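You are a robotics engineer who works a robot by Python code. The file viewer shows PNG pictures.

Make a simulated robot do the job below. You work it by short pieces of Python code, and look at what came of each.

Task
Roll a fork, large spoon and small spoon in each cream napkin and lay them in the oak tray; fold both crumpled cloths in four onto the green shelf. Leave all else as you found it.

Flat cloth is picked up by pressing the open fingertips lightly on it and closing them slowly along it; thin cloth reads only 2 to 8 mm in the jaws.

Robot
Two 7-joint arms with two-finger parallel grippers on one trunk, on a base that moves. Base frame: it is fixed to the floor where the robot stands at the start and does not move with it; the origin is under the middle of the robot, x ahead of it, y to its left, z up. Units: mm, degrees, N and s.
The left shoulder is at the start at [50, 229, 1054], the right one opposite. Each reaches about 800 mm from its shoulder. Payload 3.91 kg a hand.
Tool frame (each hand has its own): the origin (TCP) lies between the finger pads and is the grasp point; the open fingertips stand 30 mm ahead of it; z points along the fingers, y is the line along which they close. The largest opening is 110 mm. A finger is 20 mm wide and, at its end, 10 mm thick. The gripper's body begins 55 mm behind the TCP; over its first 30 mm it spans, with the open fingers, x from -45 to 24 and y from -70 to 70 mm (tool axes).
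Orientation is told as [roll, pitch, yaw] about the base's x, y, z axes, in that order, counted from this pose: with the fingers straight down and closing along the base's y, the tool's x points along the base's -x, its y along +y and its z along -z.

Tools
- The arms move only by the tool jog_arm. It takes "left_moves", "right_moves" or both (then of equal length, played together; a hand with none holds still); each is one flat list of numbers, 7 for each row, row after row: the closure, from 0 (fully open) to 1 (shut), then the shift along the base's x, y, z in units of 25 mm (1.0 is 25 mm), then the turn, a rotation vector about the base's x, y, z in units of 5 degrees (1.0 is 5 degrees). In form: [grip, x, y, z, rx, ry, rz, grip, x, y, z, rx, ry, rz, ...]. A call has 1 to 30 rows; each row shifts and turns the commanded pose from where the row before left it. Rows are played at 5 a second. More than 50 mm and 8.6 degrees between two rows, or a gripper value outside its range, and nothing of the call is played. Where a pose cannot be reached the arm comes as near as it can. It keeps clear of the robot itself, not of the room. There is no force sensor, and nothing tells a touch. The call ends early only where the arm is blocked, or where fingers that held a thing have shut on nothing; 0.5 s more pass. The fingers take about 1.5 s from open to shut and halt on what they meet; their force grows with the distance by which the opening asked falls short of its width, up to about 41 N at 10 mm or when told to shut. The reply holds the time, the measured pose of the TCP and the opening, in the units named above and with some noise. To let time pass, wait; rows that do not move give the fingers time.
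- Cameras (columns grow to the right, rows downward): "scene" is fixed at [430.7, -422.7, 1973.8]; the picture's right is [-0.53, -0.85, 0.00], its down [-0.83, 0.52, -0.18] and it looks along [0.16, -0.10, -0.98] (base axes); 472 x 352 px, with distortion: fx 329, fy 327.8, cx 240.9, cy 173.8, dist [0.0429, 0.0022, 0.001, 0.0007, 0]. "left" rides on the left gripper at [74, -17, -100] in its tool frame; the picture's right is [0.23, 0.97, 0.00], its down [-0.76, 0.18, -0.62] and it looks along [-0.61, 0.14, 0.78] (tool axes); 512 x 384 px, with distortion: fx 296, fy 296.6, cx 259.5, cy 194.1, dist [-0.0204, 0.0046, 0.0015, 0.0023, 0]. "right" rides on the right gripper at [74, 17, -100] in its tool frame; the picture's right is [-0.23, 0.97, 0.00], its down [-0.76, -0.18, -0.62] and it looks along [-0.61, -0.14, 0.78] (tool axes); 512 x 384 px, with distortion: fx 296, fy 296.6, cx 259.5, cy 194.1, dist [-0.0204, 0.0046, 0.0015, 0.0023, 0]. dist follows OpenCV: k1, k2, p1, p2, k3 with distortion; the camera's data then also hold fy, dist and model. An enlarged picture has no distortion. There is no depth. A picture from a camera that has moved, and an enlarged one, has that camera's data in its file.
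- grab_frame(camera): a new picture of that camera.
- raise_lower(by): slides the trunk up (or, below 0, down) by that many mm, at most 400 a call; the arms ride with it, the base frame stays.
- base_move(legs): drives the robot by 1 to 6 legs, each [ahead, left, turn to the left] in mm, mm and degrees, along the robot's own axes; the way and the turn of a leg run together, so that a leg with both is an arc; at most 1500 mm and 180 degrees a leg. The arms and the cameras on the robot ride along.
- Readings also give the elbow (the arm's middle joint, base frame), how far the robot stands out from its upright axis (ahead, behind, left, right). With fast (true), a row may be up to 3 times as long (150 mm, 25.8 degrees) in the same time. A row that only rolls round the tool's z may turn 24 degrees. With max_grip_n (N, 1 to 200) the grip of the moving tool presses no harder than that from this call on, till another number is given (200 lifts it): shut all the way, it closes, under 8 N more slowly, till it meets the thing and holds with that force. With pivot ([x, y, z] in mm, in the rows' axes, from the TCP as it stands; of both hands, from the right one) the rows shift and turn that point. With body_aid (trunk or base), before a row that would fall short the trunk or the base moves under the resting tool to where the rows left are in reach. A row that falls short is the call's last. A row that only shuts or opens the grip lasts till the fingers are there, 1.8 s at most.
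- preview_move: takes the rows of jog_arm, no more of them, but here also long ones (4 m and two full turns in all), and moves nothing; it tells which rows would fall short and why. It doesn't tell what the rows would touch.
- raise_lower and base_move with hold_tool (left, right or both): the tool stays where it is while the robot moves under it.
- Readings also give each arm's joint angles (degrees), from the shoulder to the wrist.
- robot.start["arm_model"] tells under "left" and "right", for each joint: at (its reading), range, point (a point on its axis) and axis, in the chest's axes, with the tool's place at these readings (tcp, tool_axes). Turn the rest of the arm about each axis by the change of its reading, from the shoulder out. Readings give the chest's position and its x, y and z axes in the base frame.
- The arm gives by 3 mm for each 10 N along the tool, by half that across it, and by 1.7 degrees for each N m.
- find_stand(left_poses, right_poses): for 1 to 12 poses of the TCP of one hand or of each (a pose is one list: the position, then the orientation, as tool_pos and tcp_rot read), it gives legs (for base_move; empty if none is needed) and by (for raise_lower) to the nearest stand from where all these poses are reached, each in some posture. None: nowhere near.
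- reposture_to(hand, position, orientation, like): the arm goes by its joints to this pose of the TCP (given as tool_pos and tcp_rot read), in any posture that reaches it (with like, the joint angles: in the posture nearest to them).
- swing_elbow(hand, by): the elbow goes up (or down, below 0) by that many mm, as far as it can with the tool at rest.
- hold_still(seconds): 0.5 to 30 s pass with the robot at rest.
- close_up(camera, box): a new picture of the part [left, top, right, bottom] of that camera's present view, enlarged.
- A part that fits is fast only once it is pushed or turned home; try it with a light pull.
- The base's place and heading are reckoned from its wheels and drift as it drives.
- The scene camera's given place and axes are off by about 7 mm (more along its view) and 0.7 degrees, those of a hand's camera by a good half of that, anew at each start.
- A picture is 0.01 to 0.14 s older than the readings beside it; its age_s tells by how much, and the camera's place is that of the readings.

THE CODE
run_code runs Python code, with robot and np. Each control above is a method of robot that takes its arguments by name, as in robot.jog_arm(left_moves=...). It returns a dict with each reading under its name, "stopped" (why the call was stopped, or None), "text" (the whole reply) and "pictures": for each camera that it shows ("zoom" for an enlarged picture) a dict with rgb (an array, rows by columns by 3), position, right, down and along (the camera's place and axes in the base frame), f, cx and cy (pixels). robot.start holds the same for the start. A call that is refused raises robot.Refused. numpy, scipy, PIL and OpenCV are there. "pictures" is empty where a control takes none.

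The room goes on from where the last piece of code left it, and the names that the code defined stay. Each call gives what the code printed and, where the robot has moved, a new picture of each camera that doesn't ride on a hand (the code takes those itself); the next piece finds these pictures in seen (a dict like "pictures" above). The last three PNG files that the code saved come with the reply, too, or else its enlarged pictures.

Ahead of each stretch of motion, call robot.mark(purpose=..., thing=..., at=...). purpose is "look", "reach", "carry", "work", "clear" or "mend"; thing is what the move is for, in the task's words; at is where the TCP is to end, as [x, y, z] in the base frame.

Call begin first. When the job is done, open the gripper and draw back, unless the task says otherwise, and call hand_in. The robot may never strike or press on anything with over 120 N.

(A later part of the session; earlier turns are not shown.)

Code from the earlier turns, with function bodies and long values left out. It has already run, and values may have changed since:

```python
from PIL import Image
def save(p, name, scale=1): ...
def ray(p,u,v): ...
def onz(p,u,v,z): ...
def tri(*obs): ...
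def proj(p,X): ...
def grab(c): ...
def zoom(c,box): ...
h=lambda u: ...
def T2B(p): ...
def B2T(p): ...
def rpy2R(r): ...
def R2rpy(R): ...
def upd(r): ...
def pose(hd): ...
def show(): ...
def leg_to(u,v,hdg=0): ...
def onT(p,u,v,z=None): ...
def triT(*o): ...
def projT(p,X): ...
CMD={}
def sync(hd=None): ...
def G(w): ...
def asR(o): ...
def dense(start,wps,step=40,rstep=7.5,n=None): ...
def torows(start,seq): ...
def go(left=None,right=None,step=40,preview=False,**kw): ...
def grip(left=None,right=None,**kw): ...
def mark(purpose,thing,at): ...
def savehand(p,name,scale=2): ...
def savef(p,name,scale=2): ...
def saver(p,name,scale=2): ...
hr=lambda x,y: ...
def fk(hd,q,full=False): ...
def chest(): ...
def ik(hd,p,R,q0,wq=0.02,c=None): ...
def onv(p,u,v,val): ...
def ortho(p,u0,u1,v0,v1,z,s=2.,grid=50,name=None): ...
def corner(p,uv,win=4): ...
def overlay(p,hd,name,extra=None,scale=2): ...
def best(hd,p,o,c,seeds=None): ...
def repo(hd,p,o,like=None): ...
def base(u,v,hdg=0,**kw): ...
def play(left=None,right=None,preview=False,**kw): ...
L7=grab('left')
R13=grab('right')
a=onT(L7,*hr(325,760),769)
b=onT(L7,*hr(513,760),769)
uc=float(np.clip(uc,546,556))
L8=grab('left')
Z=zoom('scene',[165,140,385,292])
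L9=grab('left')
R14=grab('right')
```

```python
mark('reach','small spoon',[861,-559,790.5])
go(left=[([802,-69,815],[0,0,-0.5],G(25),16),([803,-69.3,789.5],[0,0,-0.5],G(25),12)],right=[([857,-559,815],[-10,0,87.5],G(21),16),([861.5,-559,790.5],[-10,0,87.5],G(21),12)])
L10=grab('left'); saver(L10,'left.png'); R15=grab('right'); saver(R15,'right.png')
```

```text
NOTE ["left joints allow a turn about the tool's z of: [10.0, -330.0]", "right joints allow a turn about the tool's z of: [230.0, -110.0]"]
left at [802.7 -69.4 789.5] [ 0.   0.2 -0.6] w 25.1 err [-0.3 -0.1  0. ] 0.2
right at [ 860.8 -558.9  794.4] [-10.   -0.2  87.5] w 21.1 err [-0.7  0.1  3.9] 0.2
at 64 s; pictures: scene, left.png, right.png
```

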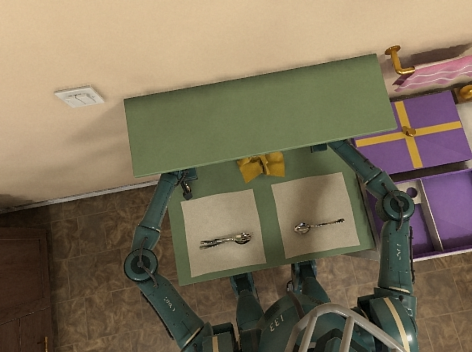

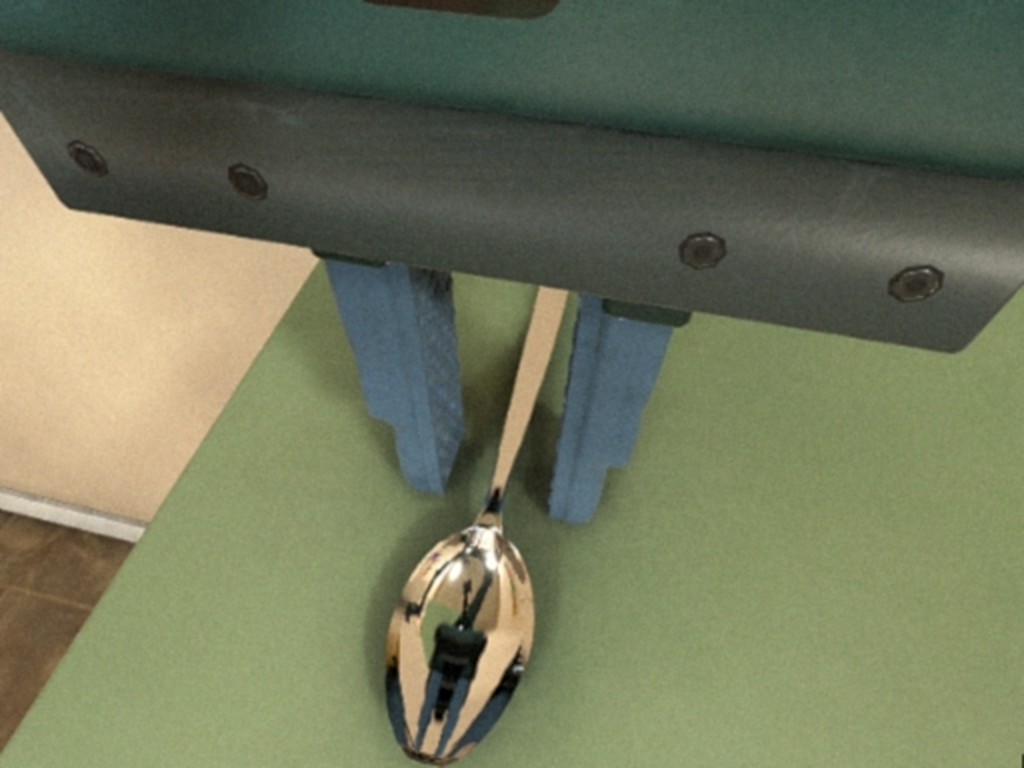

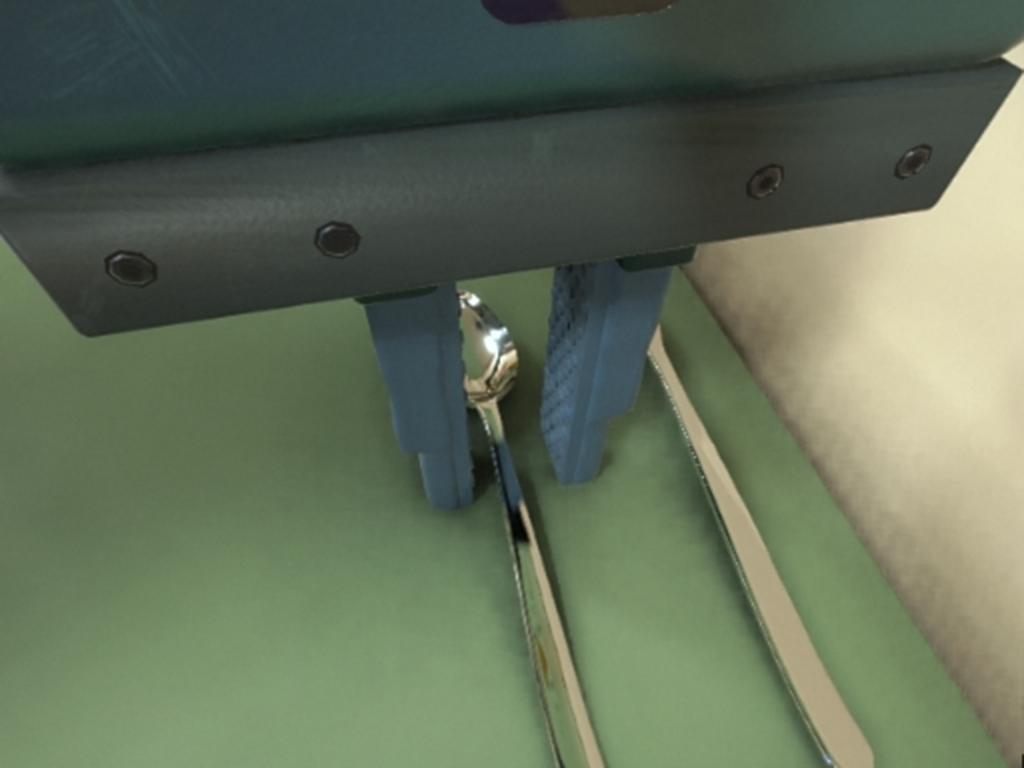

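```python
play(left=[(CMD['left'][0],CMD['left'][1],1.)]*4,right=[(CMD['right'][0]+[0,0,2.5],CMD['right'][1],1.)]*4,max_grip_n=20)
mark('carry','small spoon',[548,-492,812])
go(left=[([798,-70,825],[0,0,2],1.,18),([670,-130,855],[0,0,50],1.),([552,-191,832],[0,0,90],1.,30)],
   right=[([850,-558,825],[-10,0,88],1.,18),([700,-520,850],[-6,0,90],1.),([548,-492,828],[-3,0,90],1.,30)])
L11=grab('left'); saver(L11,'left.png'); R16=grab('right'); saver(R16,'right.png')
```

```text
NOTE ["left joints allow a turn about the tool's z of: [10.0, -330.0]", "right joints allow a turn about the tool's z of: [230.0, -110.0]"]
left at [803.  -69.3 789.6] [-0.   0.1 -0.6] w 5.0 err [ 0.  -0.   0.1] 0.1
right at [ 861.5 -558.9  793.5] [-10.1   0.   87.6] w 4.3 err [0.  0.1 0.5] 0.1
NOTE ["left joints allow a turn about the tool's z of: [160.0, -180.0]", "right joints allow a turn about the tool's z of: [180.0, -160.0]"]
left at [ 552.1 -191.7  832. ] [ 0.2 -0.2 89.9] w 5.0 err [ 0.1 -0.7  0. ] 0.3
right at [ 547.  -492.1  828.2] [-3.1  0.  90.3] w 4.6 err [-1.  -0.1  0.2] 0.3
at 69 s; pictures: scene, left.png, right.png
```

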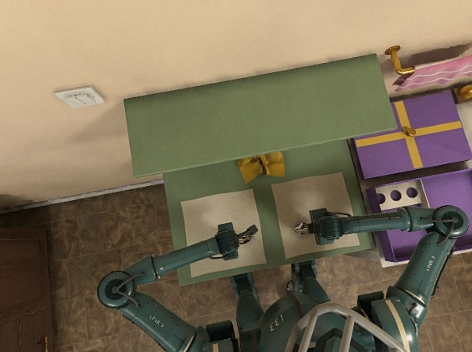

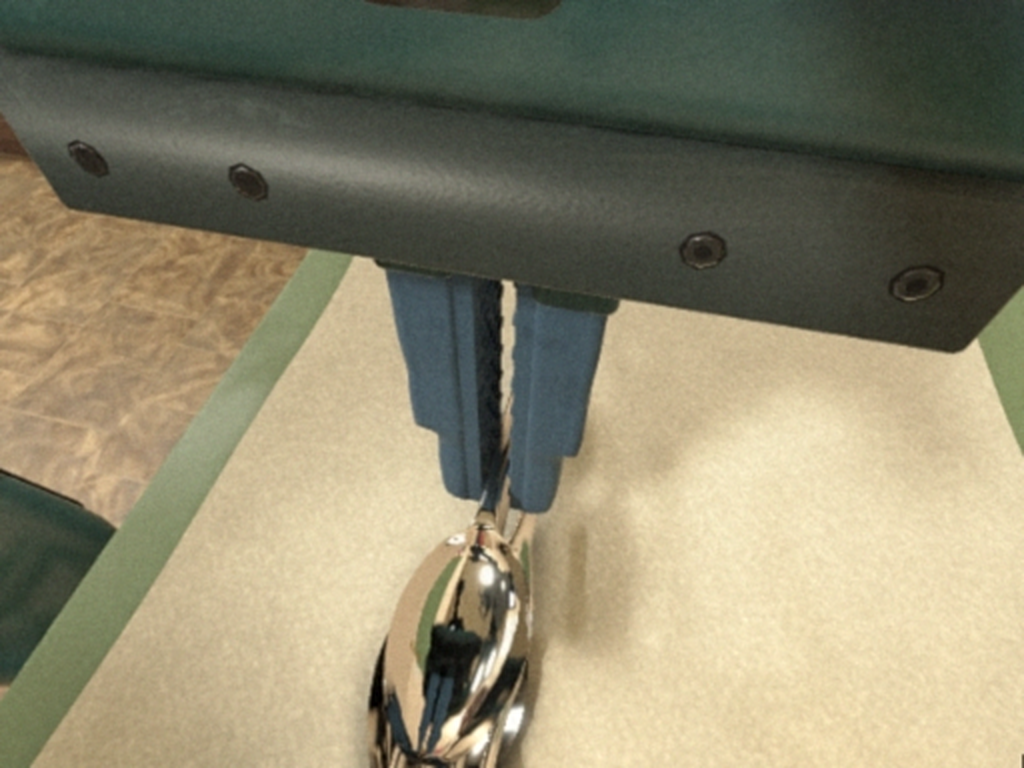

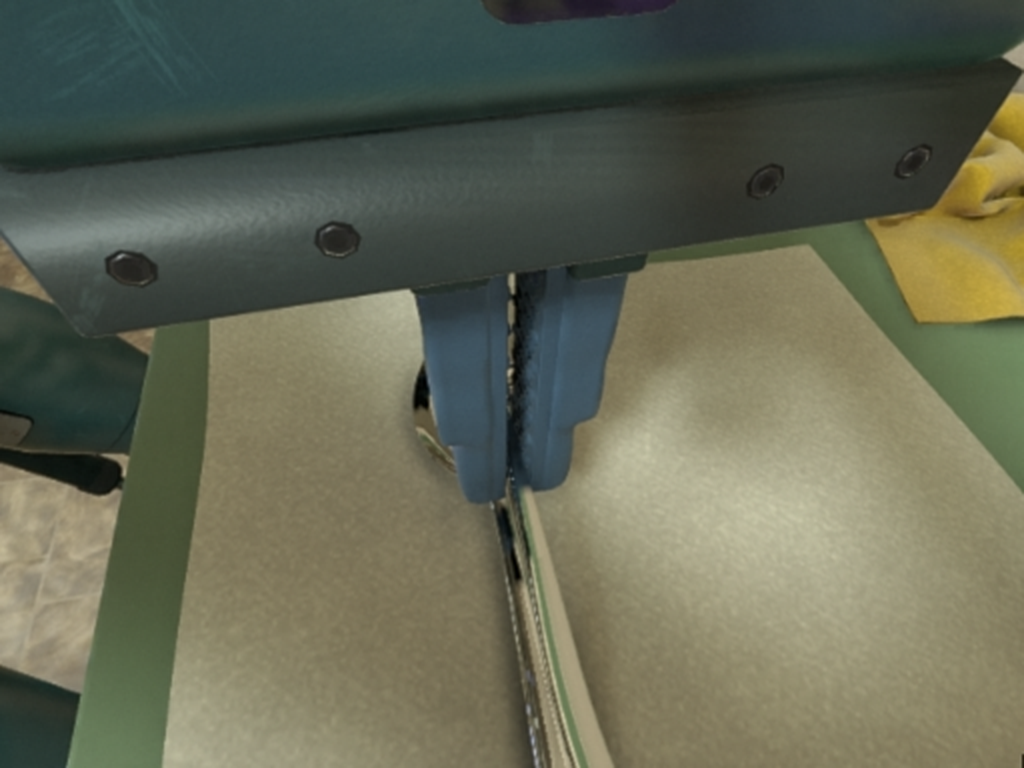

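```python
go(left=[([552,-191,813],[0,0,90],1.,10)],right=[([547.5,-492,809],[-3,0,90],1.,10)])
grip(left=G(20),right=G(20))
mark('reach','fork',[905,-543,822])
go(left=[([553,-190,850],[0,0,90],G(20),22),([575,-110,865],[0,0,40],G(30)),([580,-60,860],[0,0,0],G(40))],
   right=[([550,-492,848],[-3,0,90],G(20),22),([760,-530,860],[-14,0,89],G(21)),([903,-543,824],[-20,0,89],G(21),30)])
R17=grab('right'); overlay(R17,'right','right.png',extra=[[923,-529,768],[922,-643,762]])
Z=zoom('scene',[165,140,385,292]); ortho(Z,420,850,-710,20,756,1.5,name='o1.png');
```

```text
NOTE ["left joints allow a turn about the tool's z of: [160.0, -180.0]", "right joints allow a turn about the tool's z of: [180.0, -170.0]"]
left at [ 552.1 -191.7  813.3] [-0.2 -0.2 89.9] w 5.0 err [ 0.1 -0.7  0.3] 0.3
right at [ 547.1 -491.9  809.8] [-3.1 -0.1 90.3] w 4.6 err [-0.4  0.1  0.8] 0.3
NOTE ["left joints allow a turn about the tool's z of: [160.0, -180.0]", "right joints allow a turn about the tool's z of: [180.0, -170.0]"]
left at [ 552.1 -191.6  813.2] [-0.1 -0.2 89.9] w 20.1 err [ 0.1 -0.6  0.2] 0.2
right at [ 547.1 -491.8  809.8] [-3.1 -0.1 90.3] w 20.5 err [-0.4  0.2  0.8] 0.3
NOTE ["left joints allow a turn about the tool's z of: [40.0, -290.0]", "right joints allow a turn about the tool's z of: [230.0, -110.0]"]
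left at [580.2 -60.1 860.5] [-0.1  0.  -0.2] w 38.6 err [ 0.2 -0.1  0.5] 0.2
right at [ 903.4 -542.3  824.1] [-20.   -0.1  89.2] w 20.5 err [0.4 0.7 0.1] 0.2
at 74 s; pictures: scene, right.png, o1.png
```

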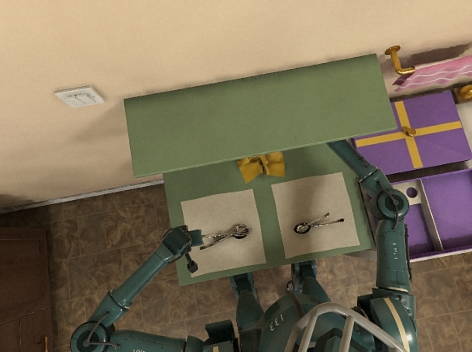

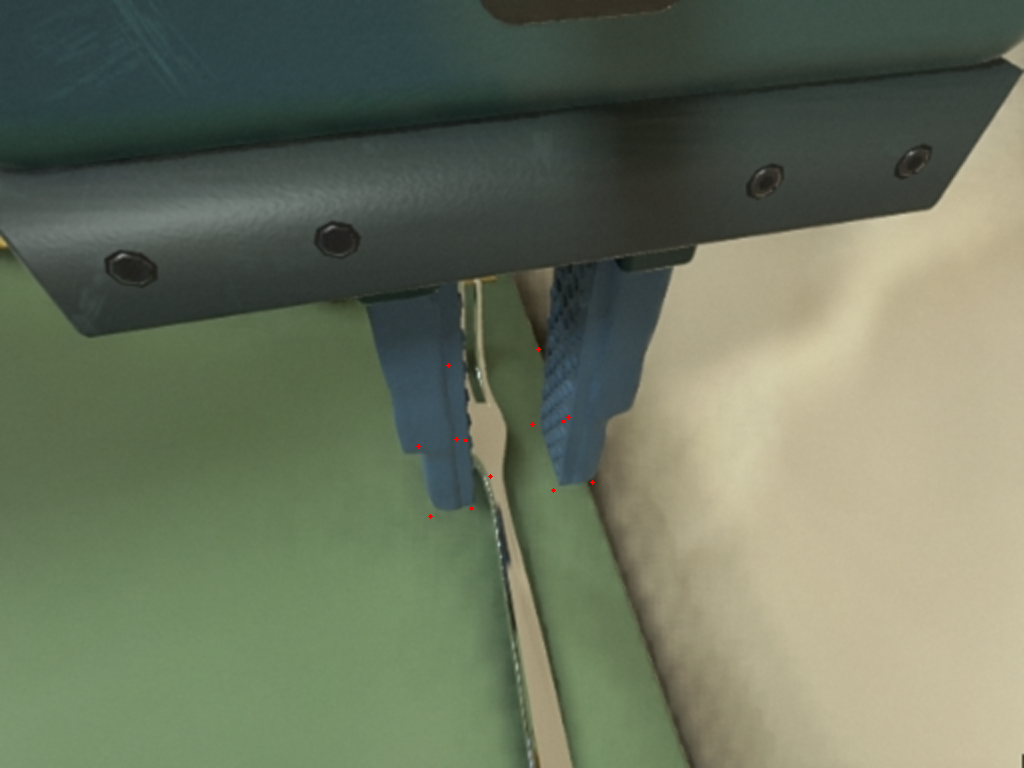

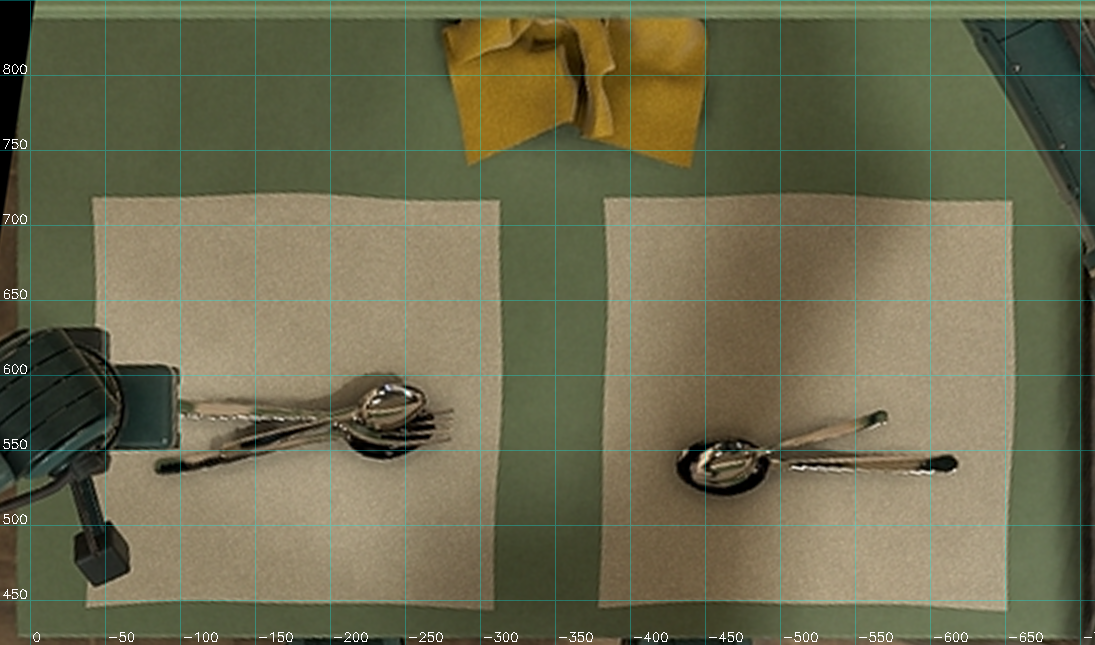

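```python
go(right=[([914,-543,795],[-20,0,89],G(21),10)])
R18=grab('right'); saver(R18,'right.png')
Z=zoom('scene',[180,205,270,270]); save(Z,'z1.png',2)
```

```text
NOTE ["right joints allow a turn about the tool's z of: [240.0, -100.0]"]
right at [ 913.1 -542.6  796.6] [-20.1  -0.1  89.2] w 20.5 err [-0.9  0.4  1.6] 0.2
at 75 s; pictures: scene, right.png, z1.png
```

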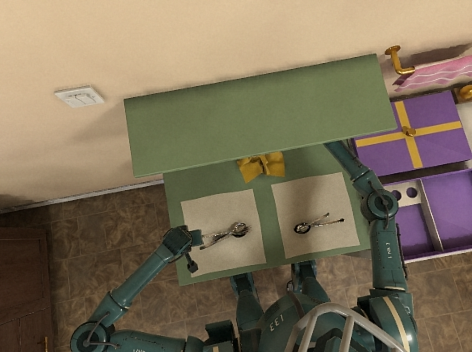

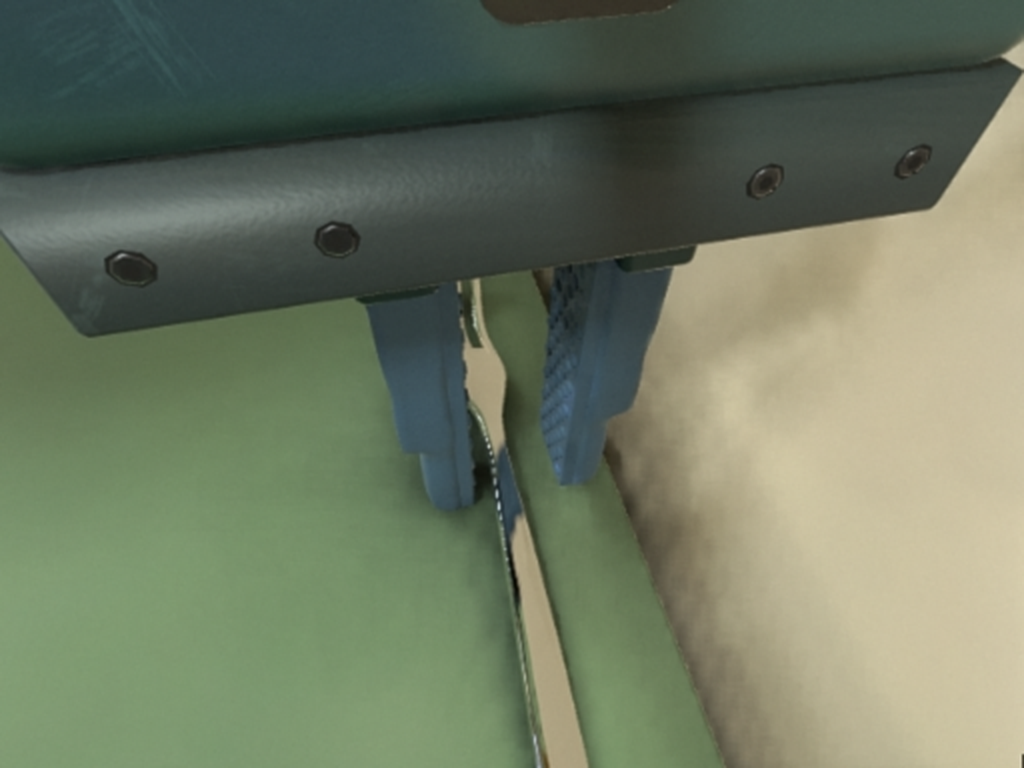

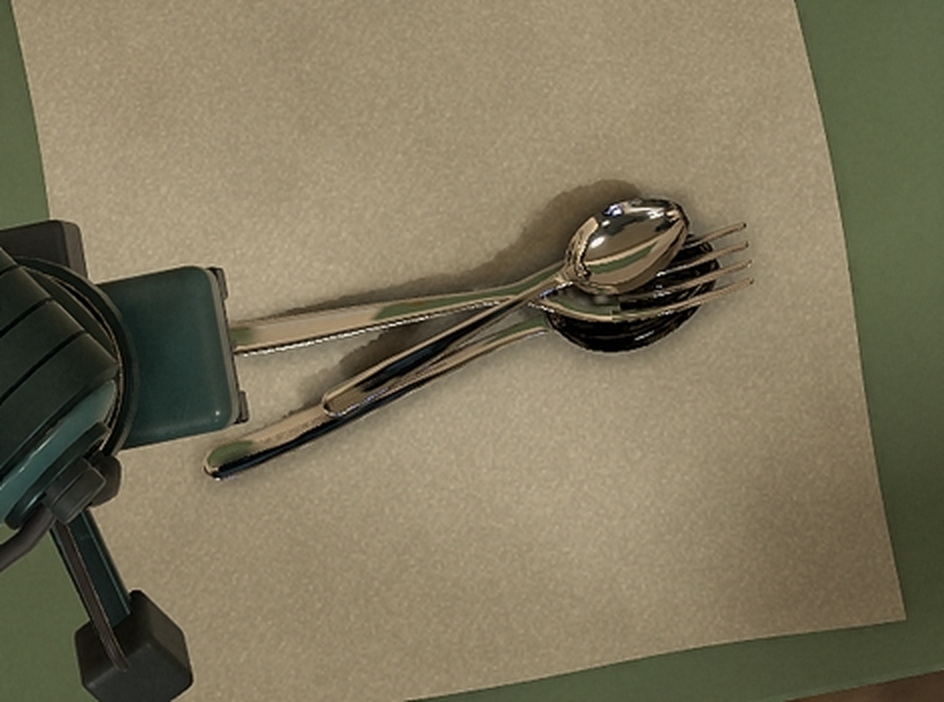

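```python
p0=CMD['right'][0]
play(right=[(p0+[0,0,-0.6*i],CMD['right'][1],1.) for i in (1,2,3,3,3)],max_grip_n=20)
mark('carry','fork',[549,-508,817])
go(right=[([898,-543,825],[-20,0,89],1.,16),([730,-525,852],[-14,0,88],1.),([549,-508,836],[-7,0,87],1.,30)])
R19=grab('right'); saver(R19,'right.png')
```

```text
NOTE ["right joints allow a turn about the tool's z of: [240.0, -100.0]"]
right at [ 913.7 -542.6  794.9] [-20.1   0.   89.2] w 5.9 err [-0.3  0.4  1.7] 0.2
NOTE ["right joints allow a turn about the tool's z of: [180.0, -170.0]"]
right at [ 549.1 -507.6  836.1] [-6.9 -0.1 87. ] w 5.9 err [0.1 0.4 0.1] 0.1
at 80 s; pictures: scene, right.png
```

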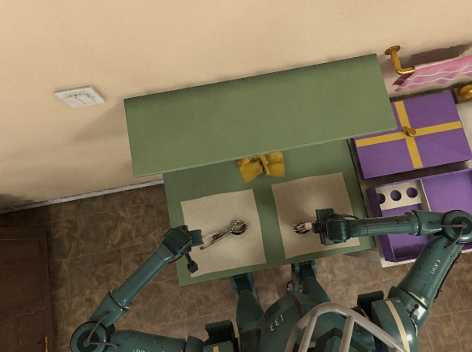

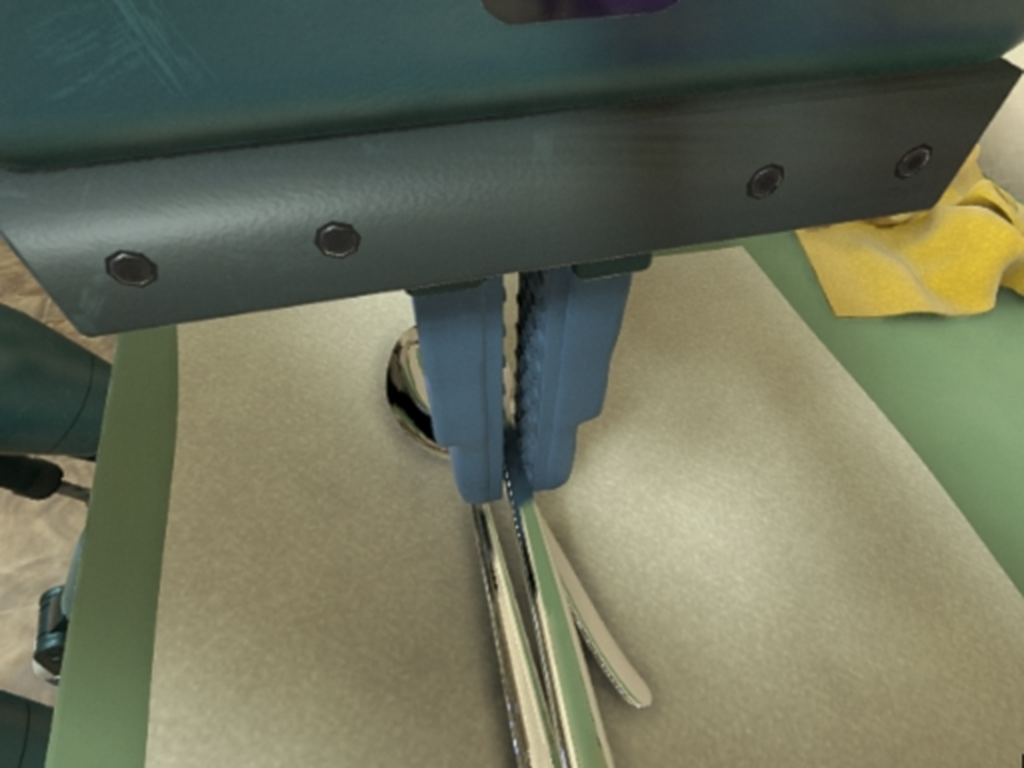

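```python
go(right=[([548,-508,814],[-7,0,87],1.,10)])
grip(right=G(18))
mark('clear','fork',[560,-450,865])
go(right=[([548,-507,852],[-5,0,87],G(18),20),([560,-450,868],[0,0,65],G(30))])
Z=zoom('scene',[165,140,385,292]); ortho(Z,420,850,-710,20,756,1.5,name='o1.png');
R20=grab('right'); saver(R20,'right.png')
```

```text
NOTE ["right joints allow a turn about the tool's z of: [180.0, -170.0]"]
right at [ 548.3 -507.   814.7] [-7.  -0.1 87. ] w 5.9 err [0.3 1.  0.7] 0.1
NOTE ["right joints allow a turn about the tool's z of: [180.0, -170.0]"]
right at [ 548.4 -507.6  814.4] [-7.  -0.1 87. ] w 18.2 err [0.4 0.4 0.4] 0.1
NOTE ["right joints allow a turn about the tool's z of: [150.0, -190.0]"]
right at [ 559.8 -449.9  867.9] [ 0.1  0.  64.8] w 30.4 err [-0.2  0.1 -0.1] 0.2
at 83 s; pictures: scene, o1.png, right.png
```

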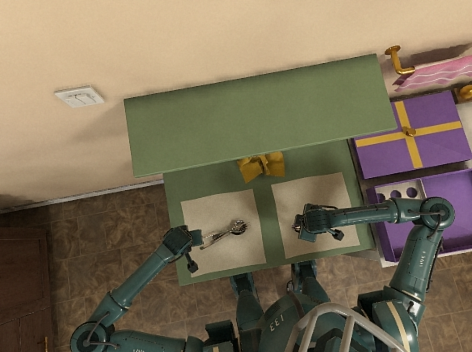

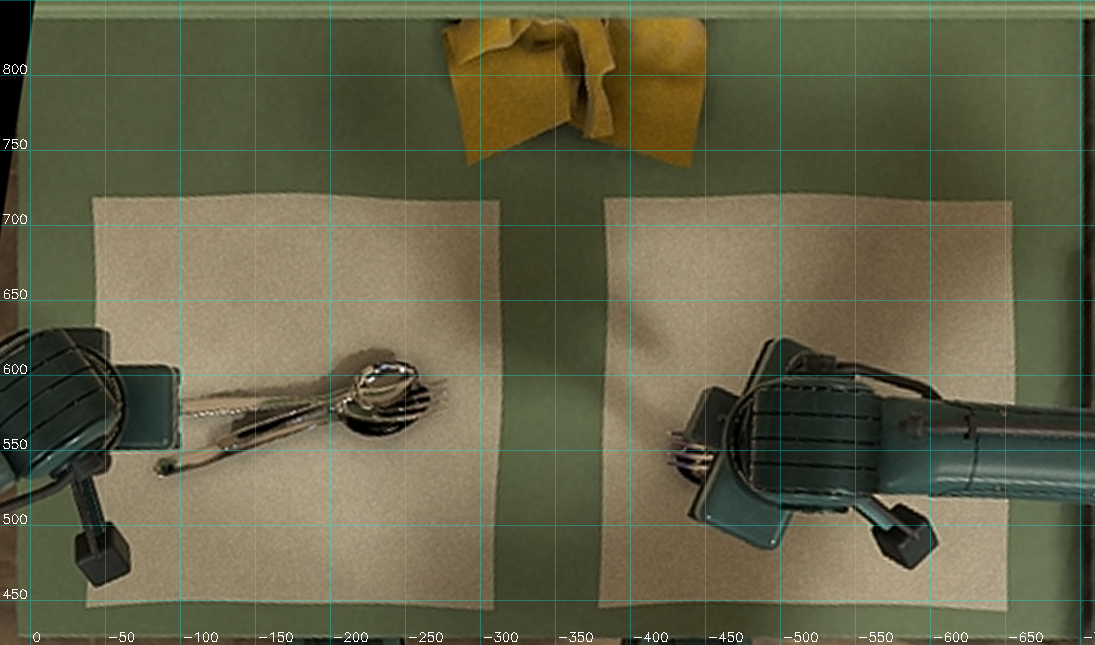

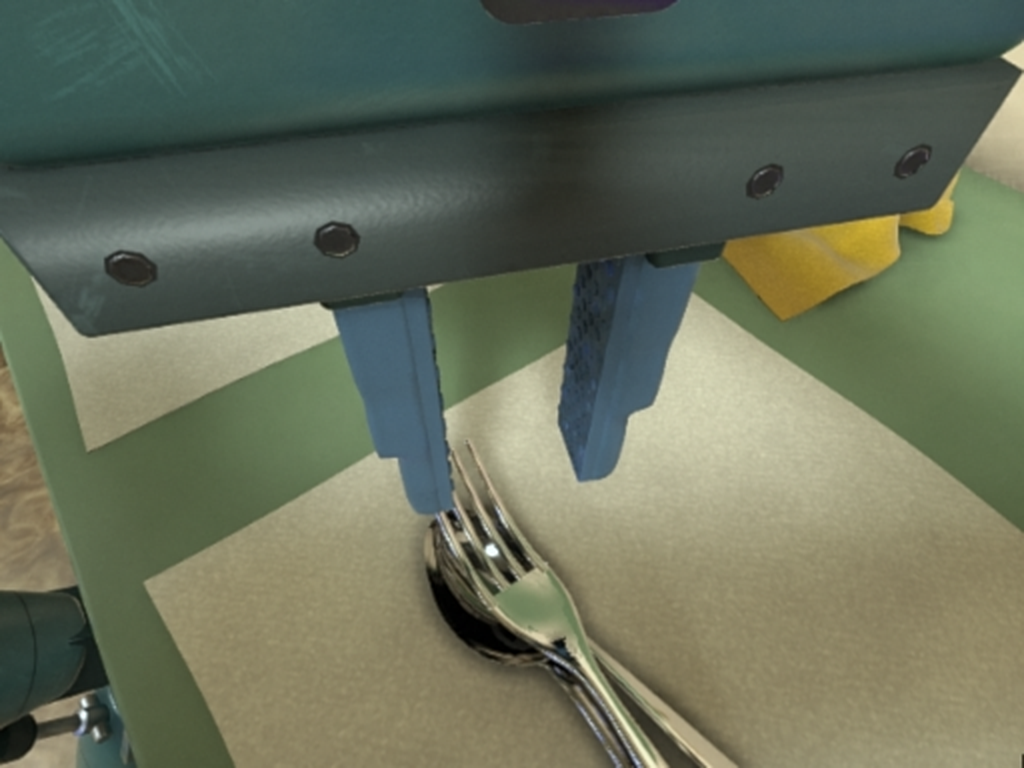

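```python
mark('reach','left cream napkin',[470,-60,860])
base(105,-330,0); show()
Z=zoom('scene',[165,140,385,292]); ortho(Z,420,850,-710,20,756,1.5,name='o1.png');
L12=grab('left'); ortho(L12,420,760,-340,0,760,2.5,name='o2.png'); saver(L12,'left.png')
```

```text
left [471.9 -51.2 860.1] [-0.1  0.  -0.1] w 38.6 q [106.7, 69.2, -109.9, 124.5, -87.5, 83.2, -126.0] elb [ 281.4  178.9 1085. ]
right [ 451.9 -440.6  868.5] [ 0.  -0.1 64.9] w 30.4 q [93.4, 38.4, -92.7, 124.8, 91.8, -87.9, 21.5] elb [ 413.4 -739.5 1069.1]
base [ 110.5 -336.3] 0.3 chest z 1054.4 t 84.6 stopped None out [410.0, 300.0, 580.0, 470.0]
at 85 s; pictures: scene, o1.png, o2.png, left.png
```

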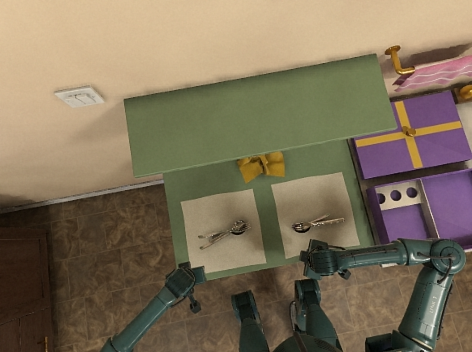

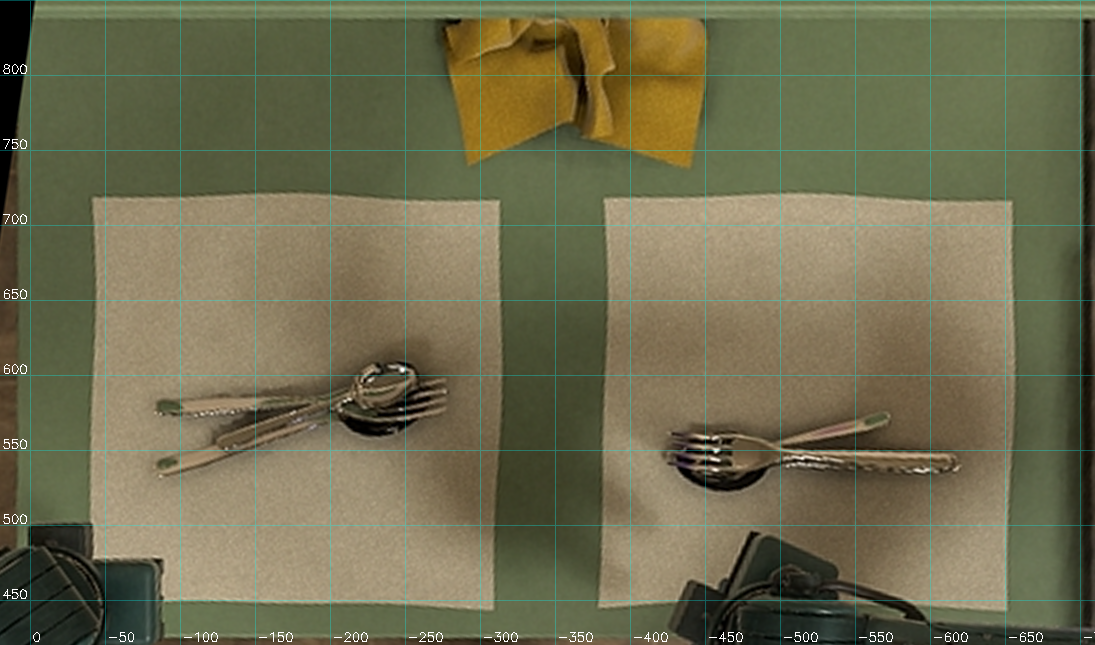

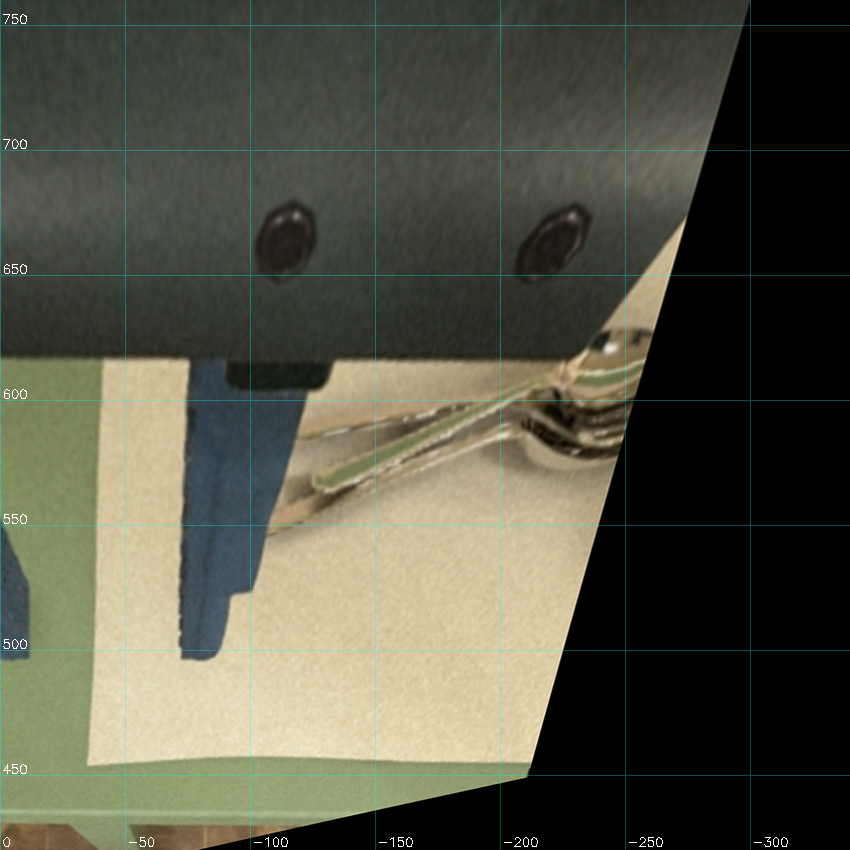

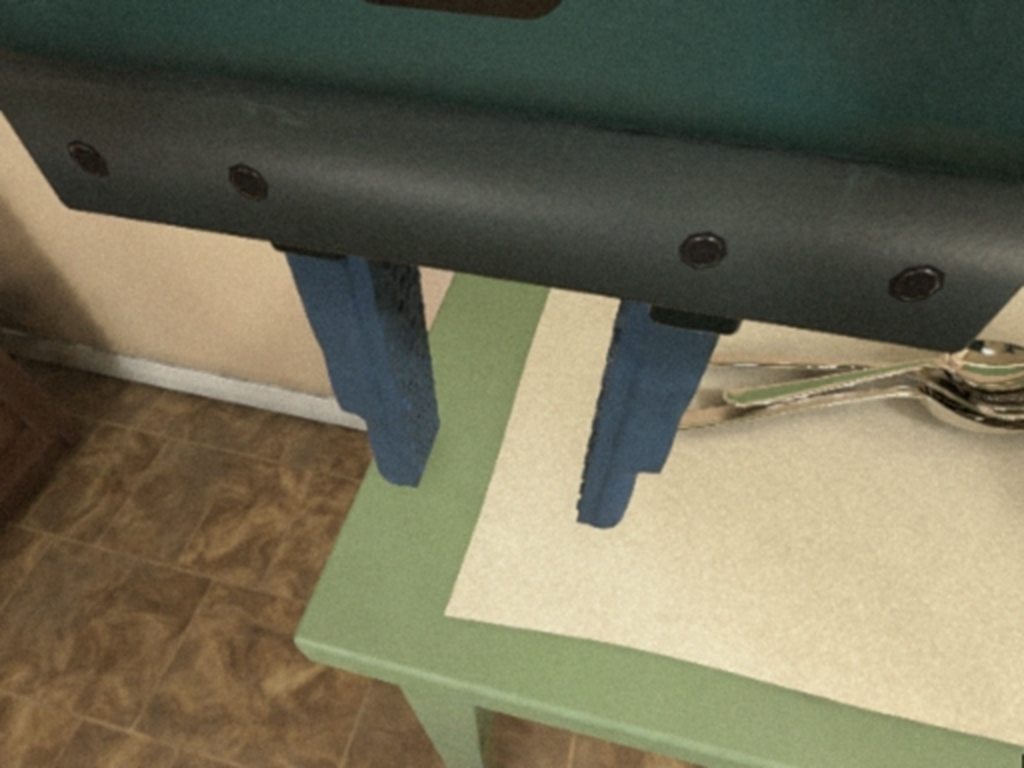

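```python
mark('mend','cutlery on the left napkin',[578,-166,793])
go(left=[([550,-140,850],[0,0,70],G(50)),([578,-166,825],[0,0,100],G(52),25),([578,-166,794],[0,0,100],G(52),12)],
   right=[([468,-380,860],[0,0,0],G(40))])
L13=grab('left'); overlay(L13,'left','left.png')
```

```text
NOTE ["left joints allow a turn about the tool's z of: [150.0, -190.0]", "right joints allow a turn about the tool's z of: [80.0, -260.0]"]
left at [ 578.  -166.   793.9] [ 0.   0.  99.9] w 50.5 err [ 0.   0.  -0.1] 0.1
right at [ 468.3 -379.7  860.6] [-0.2  0.2 -0.1] w 39.6 err [0.3 0.3 0.6] 0.3
at 89 s; pictures: scene, left.png
```

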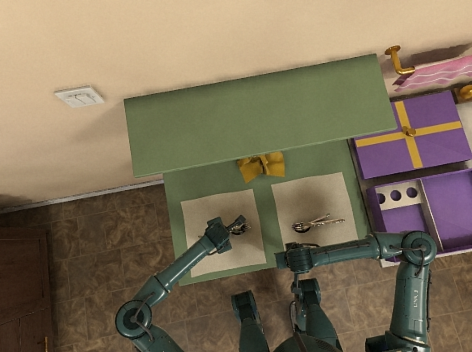

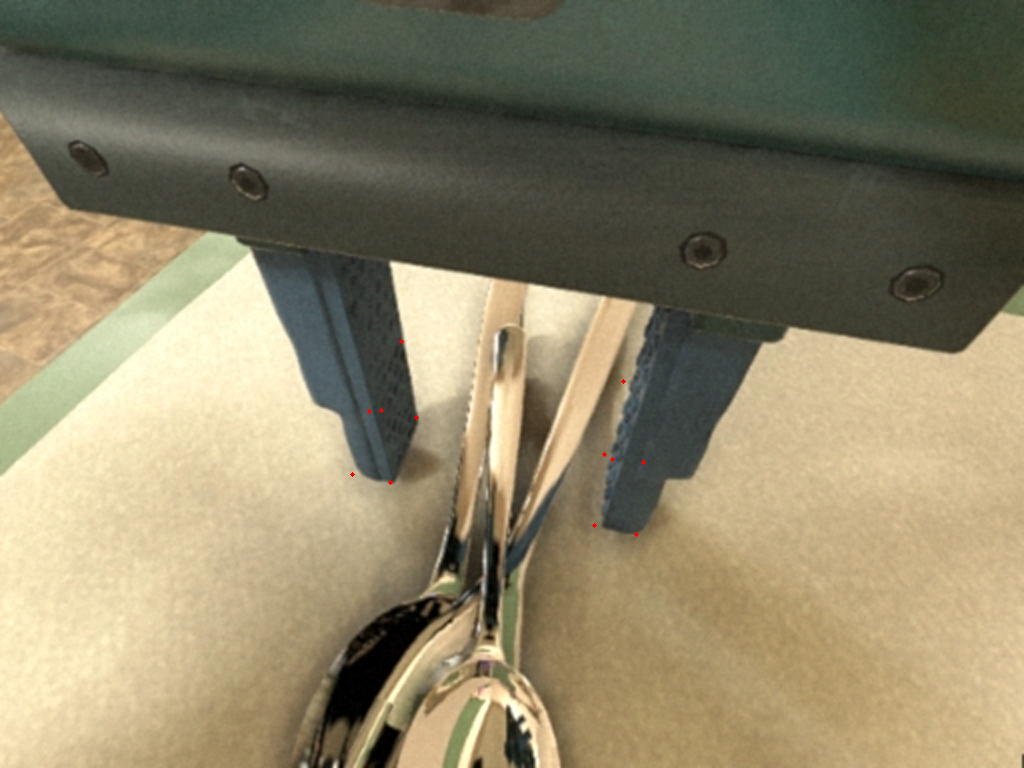

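```python
p0,R0_,_=CMD['left']
play(left=[(p0,R0_,G(w)) for w in (42,34,27,21,15,9,3,0)],max_grip_n=10)
L14=grab('left'); saver(L14,'left.png')
Z=zoom('scene',[180,205,270,270]); save(Z,'z1.png',2)
```

```text
NOTE ["left joints allow a turn about the tool's z of: [150.0, -190.0]"]
left at [ 578.5 -166.3  796. ] [ -0.3   0.  100. ] w 6.6 err [ 0.5 -0.3  2. ] 0.3
at 93 s; pictures: scene, left.png, z1.png
```

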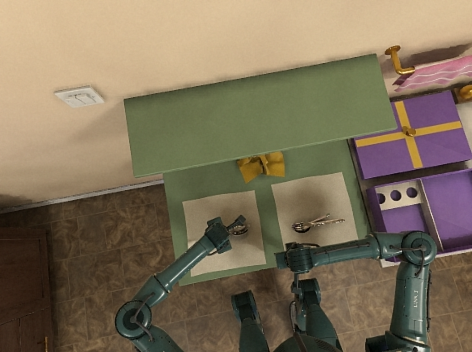

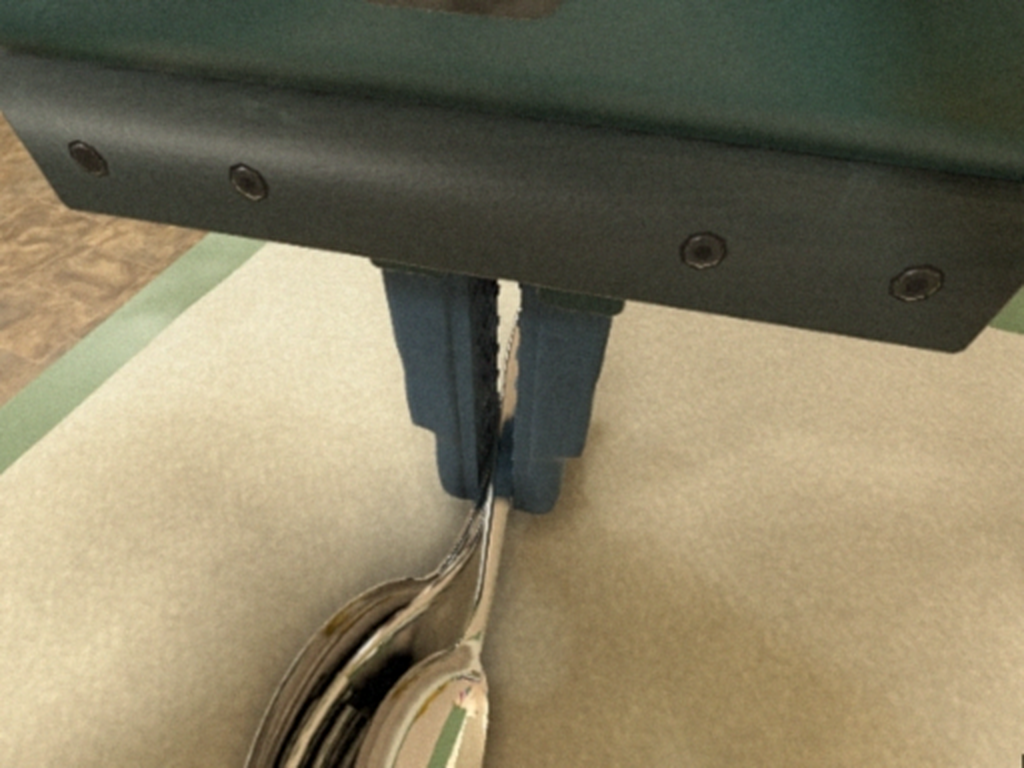

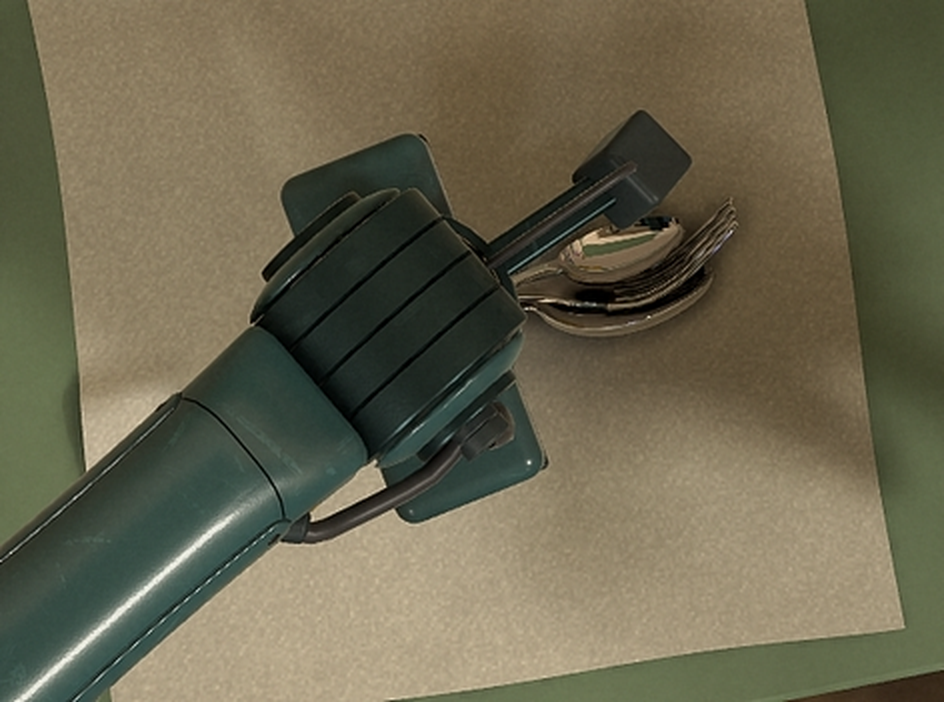

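```python
go(left=[([578,-166,812],[0,0,99],1.,8),([548,-168,812],[-25,0,92],1.,16),([541,-168,799],[-30,0,92],1.,7)])
L15=grab('left'); saver(L15,'left.png')
Z=zoom('scene',[165,140,385,292]); ortho(Z,420,850,-710,20,756,1.5,name='o1.png');
```

```text
NOTE ["left joints allow a turn about the tool's z of: [200.0, -220.0]"]
left at [ 540.7 -167.3  798.9] [-29.8   0.1  92.2] w 6.3 err [-0.3  0.7 -0.1] 0.3
at 96 s; pictures: scene, left.png, o1.png
```

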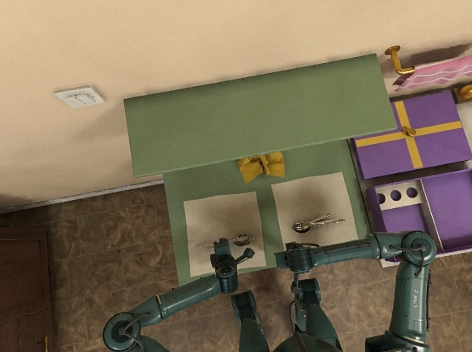

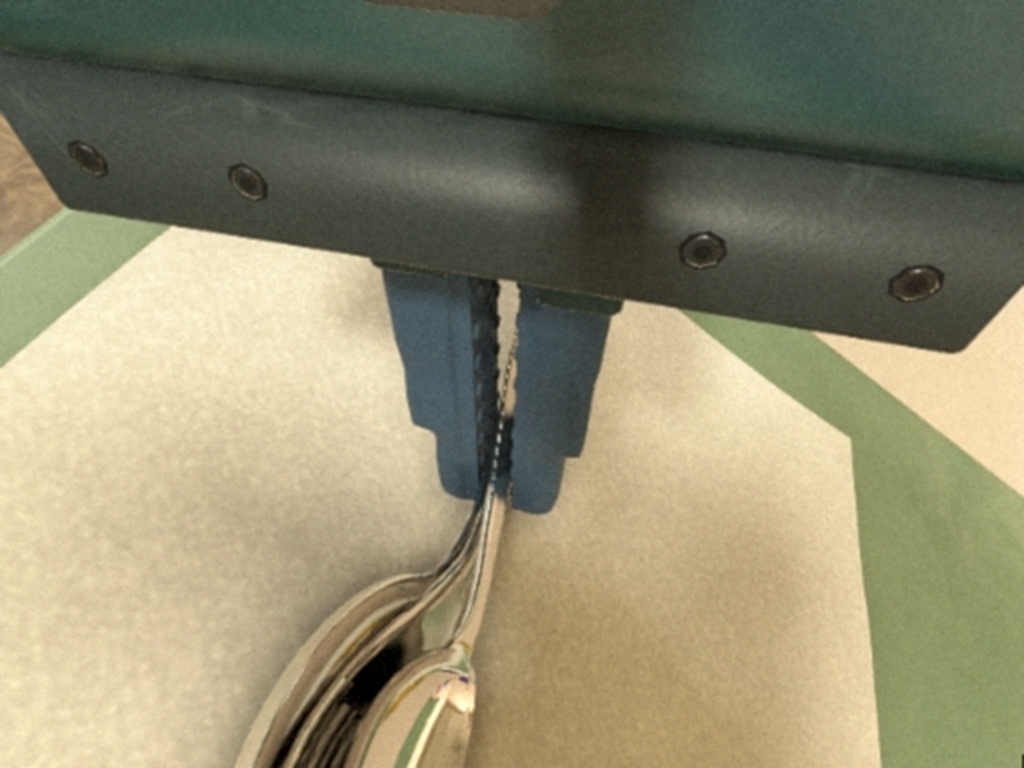

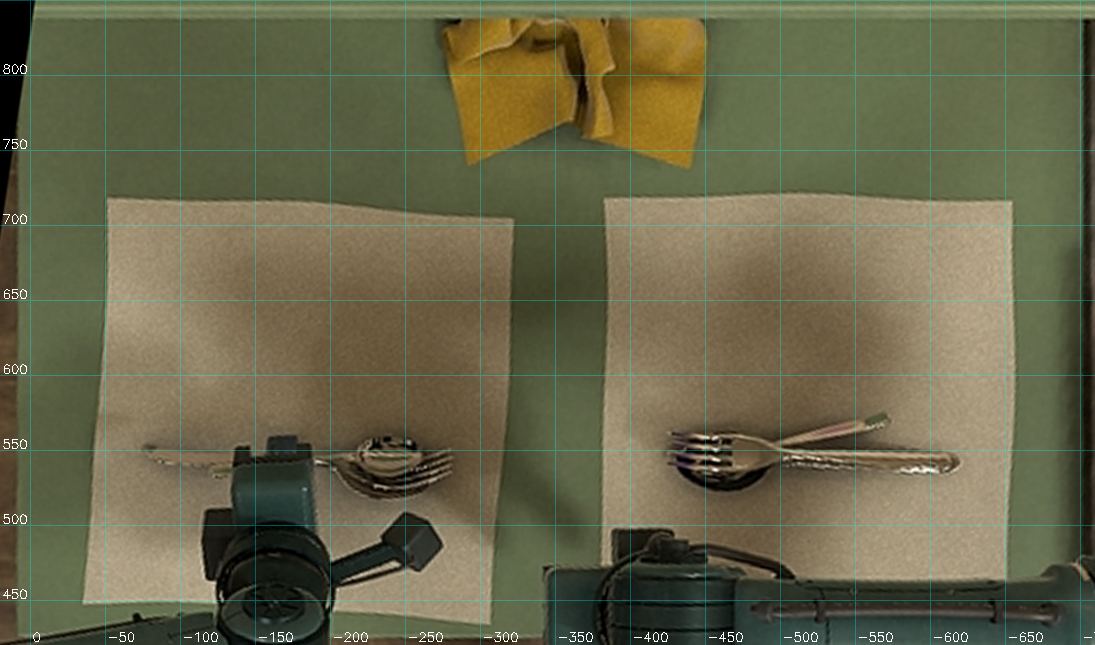

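```python
p0,R0_,_=CMD['left']
play(left=[(p0+[0,0,dz],R0_,G(w)) for w,dz in ((13,0),(17,0),(22,1),(27,3),(27,3))])
L16=grab('left'); saver(L16,'left.png')
mark('reach','left cream napkin',[470,-65,825])
go(left=[([528,-167,838],[-24,0,90],G(28),18),([490,-100,850],[-5,0,35],G(36)),([470,-66,828],[0,0,-3],G(40),25)],
   right=[([468,-375,860],[0,0,0],G(40),3),([462,-320,850],[0,0,-2],G(40),12),([458,-274,828],[0,0,-3],G(40),12)])
Z=zoom('scene',[165,140,385,292]); ortho(Z,400,850,-710,20,756,1.5,name='o1.png');
L17=grab('left'); R21=grab('right')
a=ortho(L17,420,600,-170,0,760,3); b=ortho(R21,420,600,-340,-170,762,3); Image.fromarray(np.hstack([a,b])).save('o2.png')
```

```text
NOTE ["left joints allow a turn about the tool's z of: [200.0, -220.0]"]
left at [ 541.  -167.9  801.5] [-29.8   0.1  92.2] w 27.1 err [ 0.   0.1 -0.5] 0.3
NOTE ["left joints allow a turn about the tool's z of: [40.0, -290.0]", "right joints allow a turn about the tool's z of: [70.0, -270.0]"]
left at [469.5 -65.8 827.9] [-0.1  0.1 -3.2] w 39.3 err [-0.5  0.2 -0.1] 0.2
right at [ 458.1 -274.3  828.2] [-0.   0.1 -3.2] w 39.6 err [ 0.1 -0.3  0.2] 0.2
at 101 s; pictures: scene, left.png, o1.png, o2.png
```

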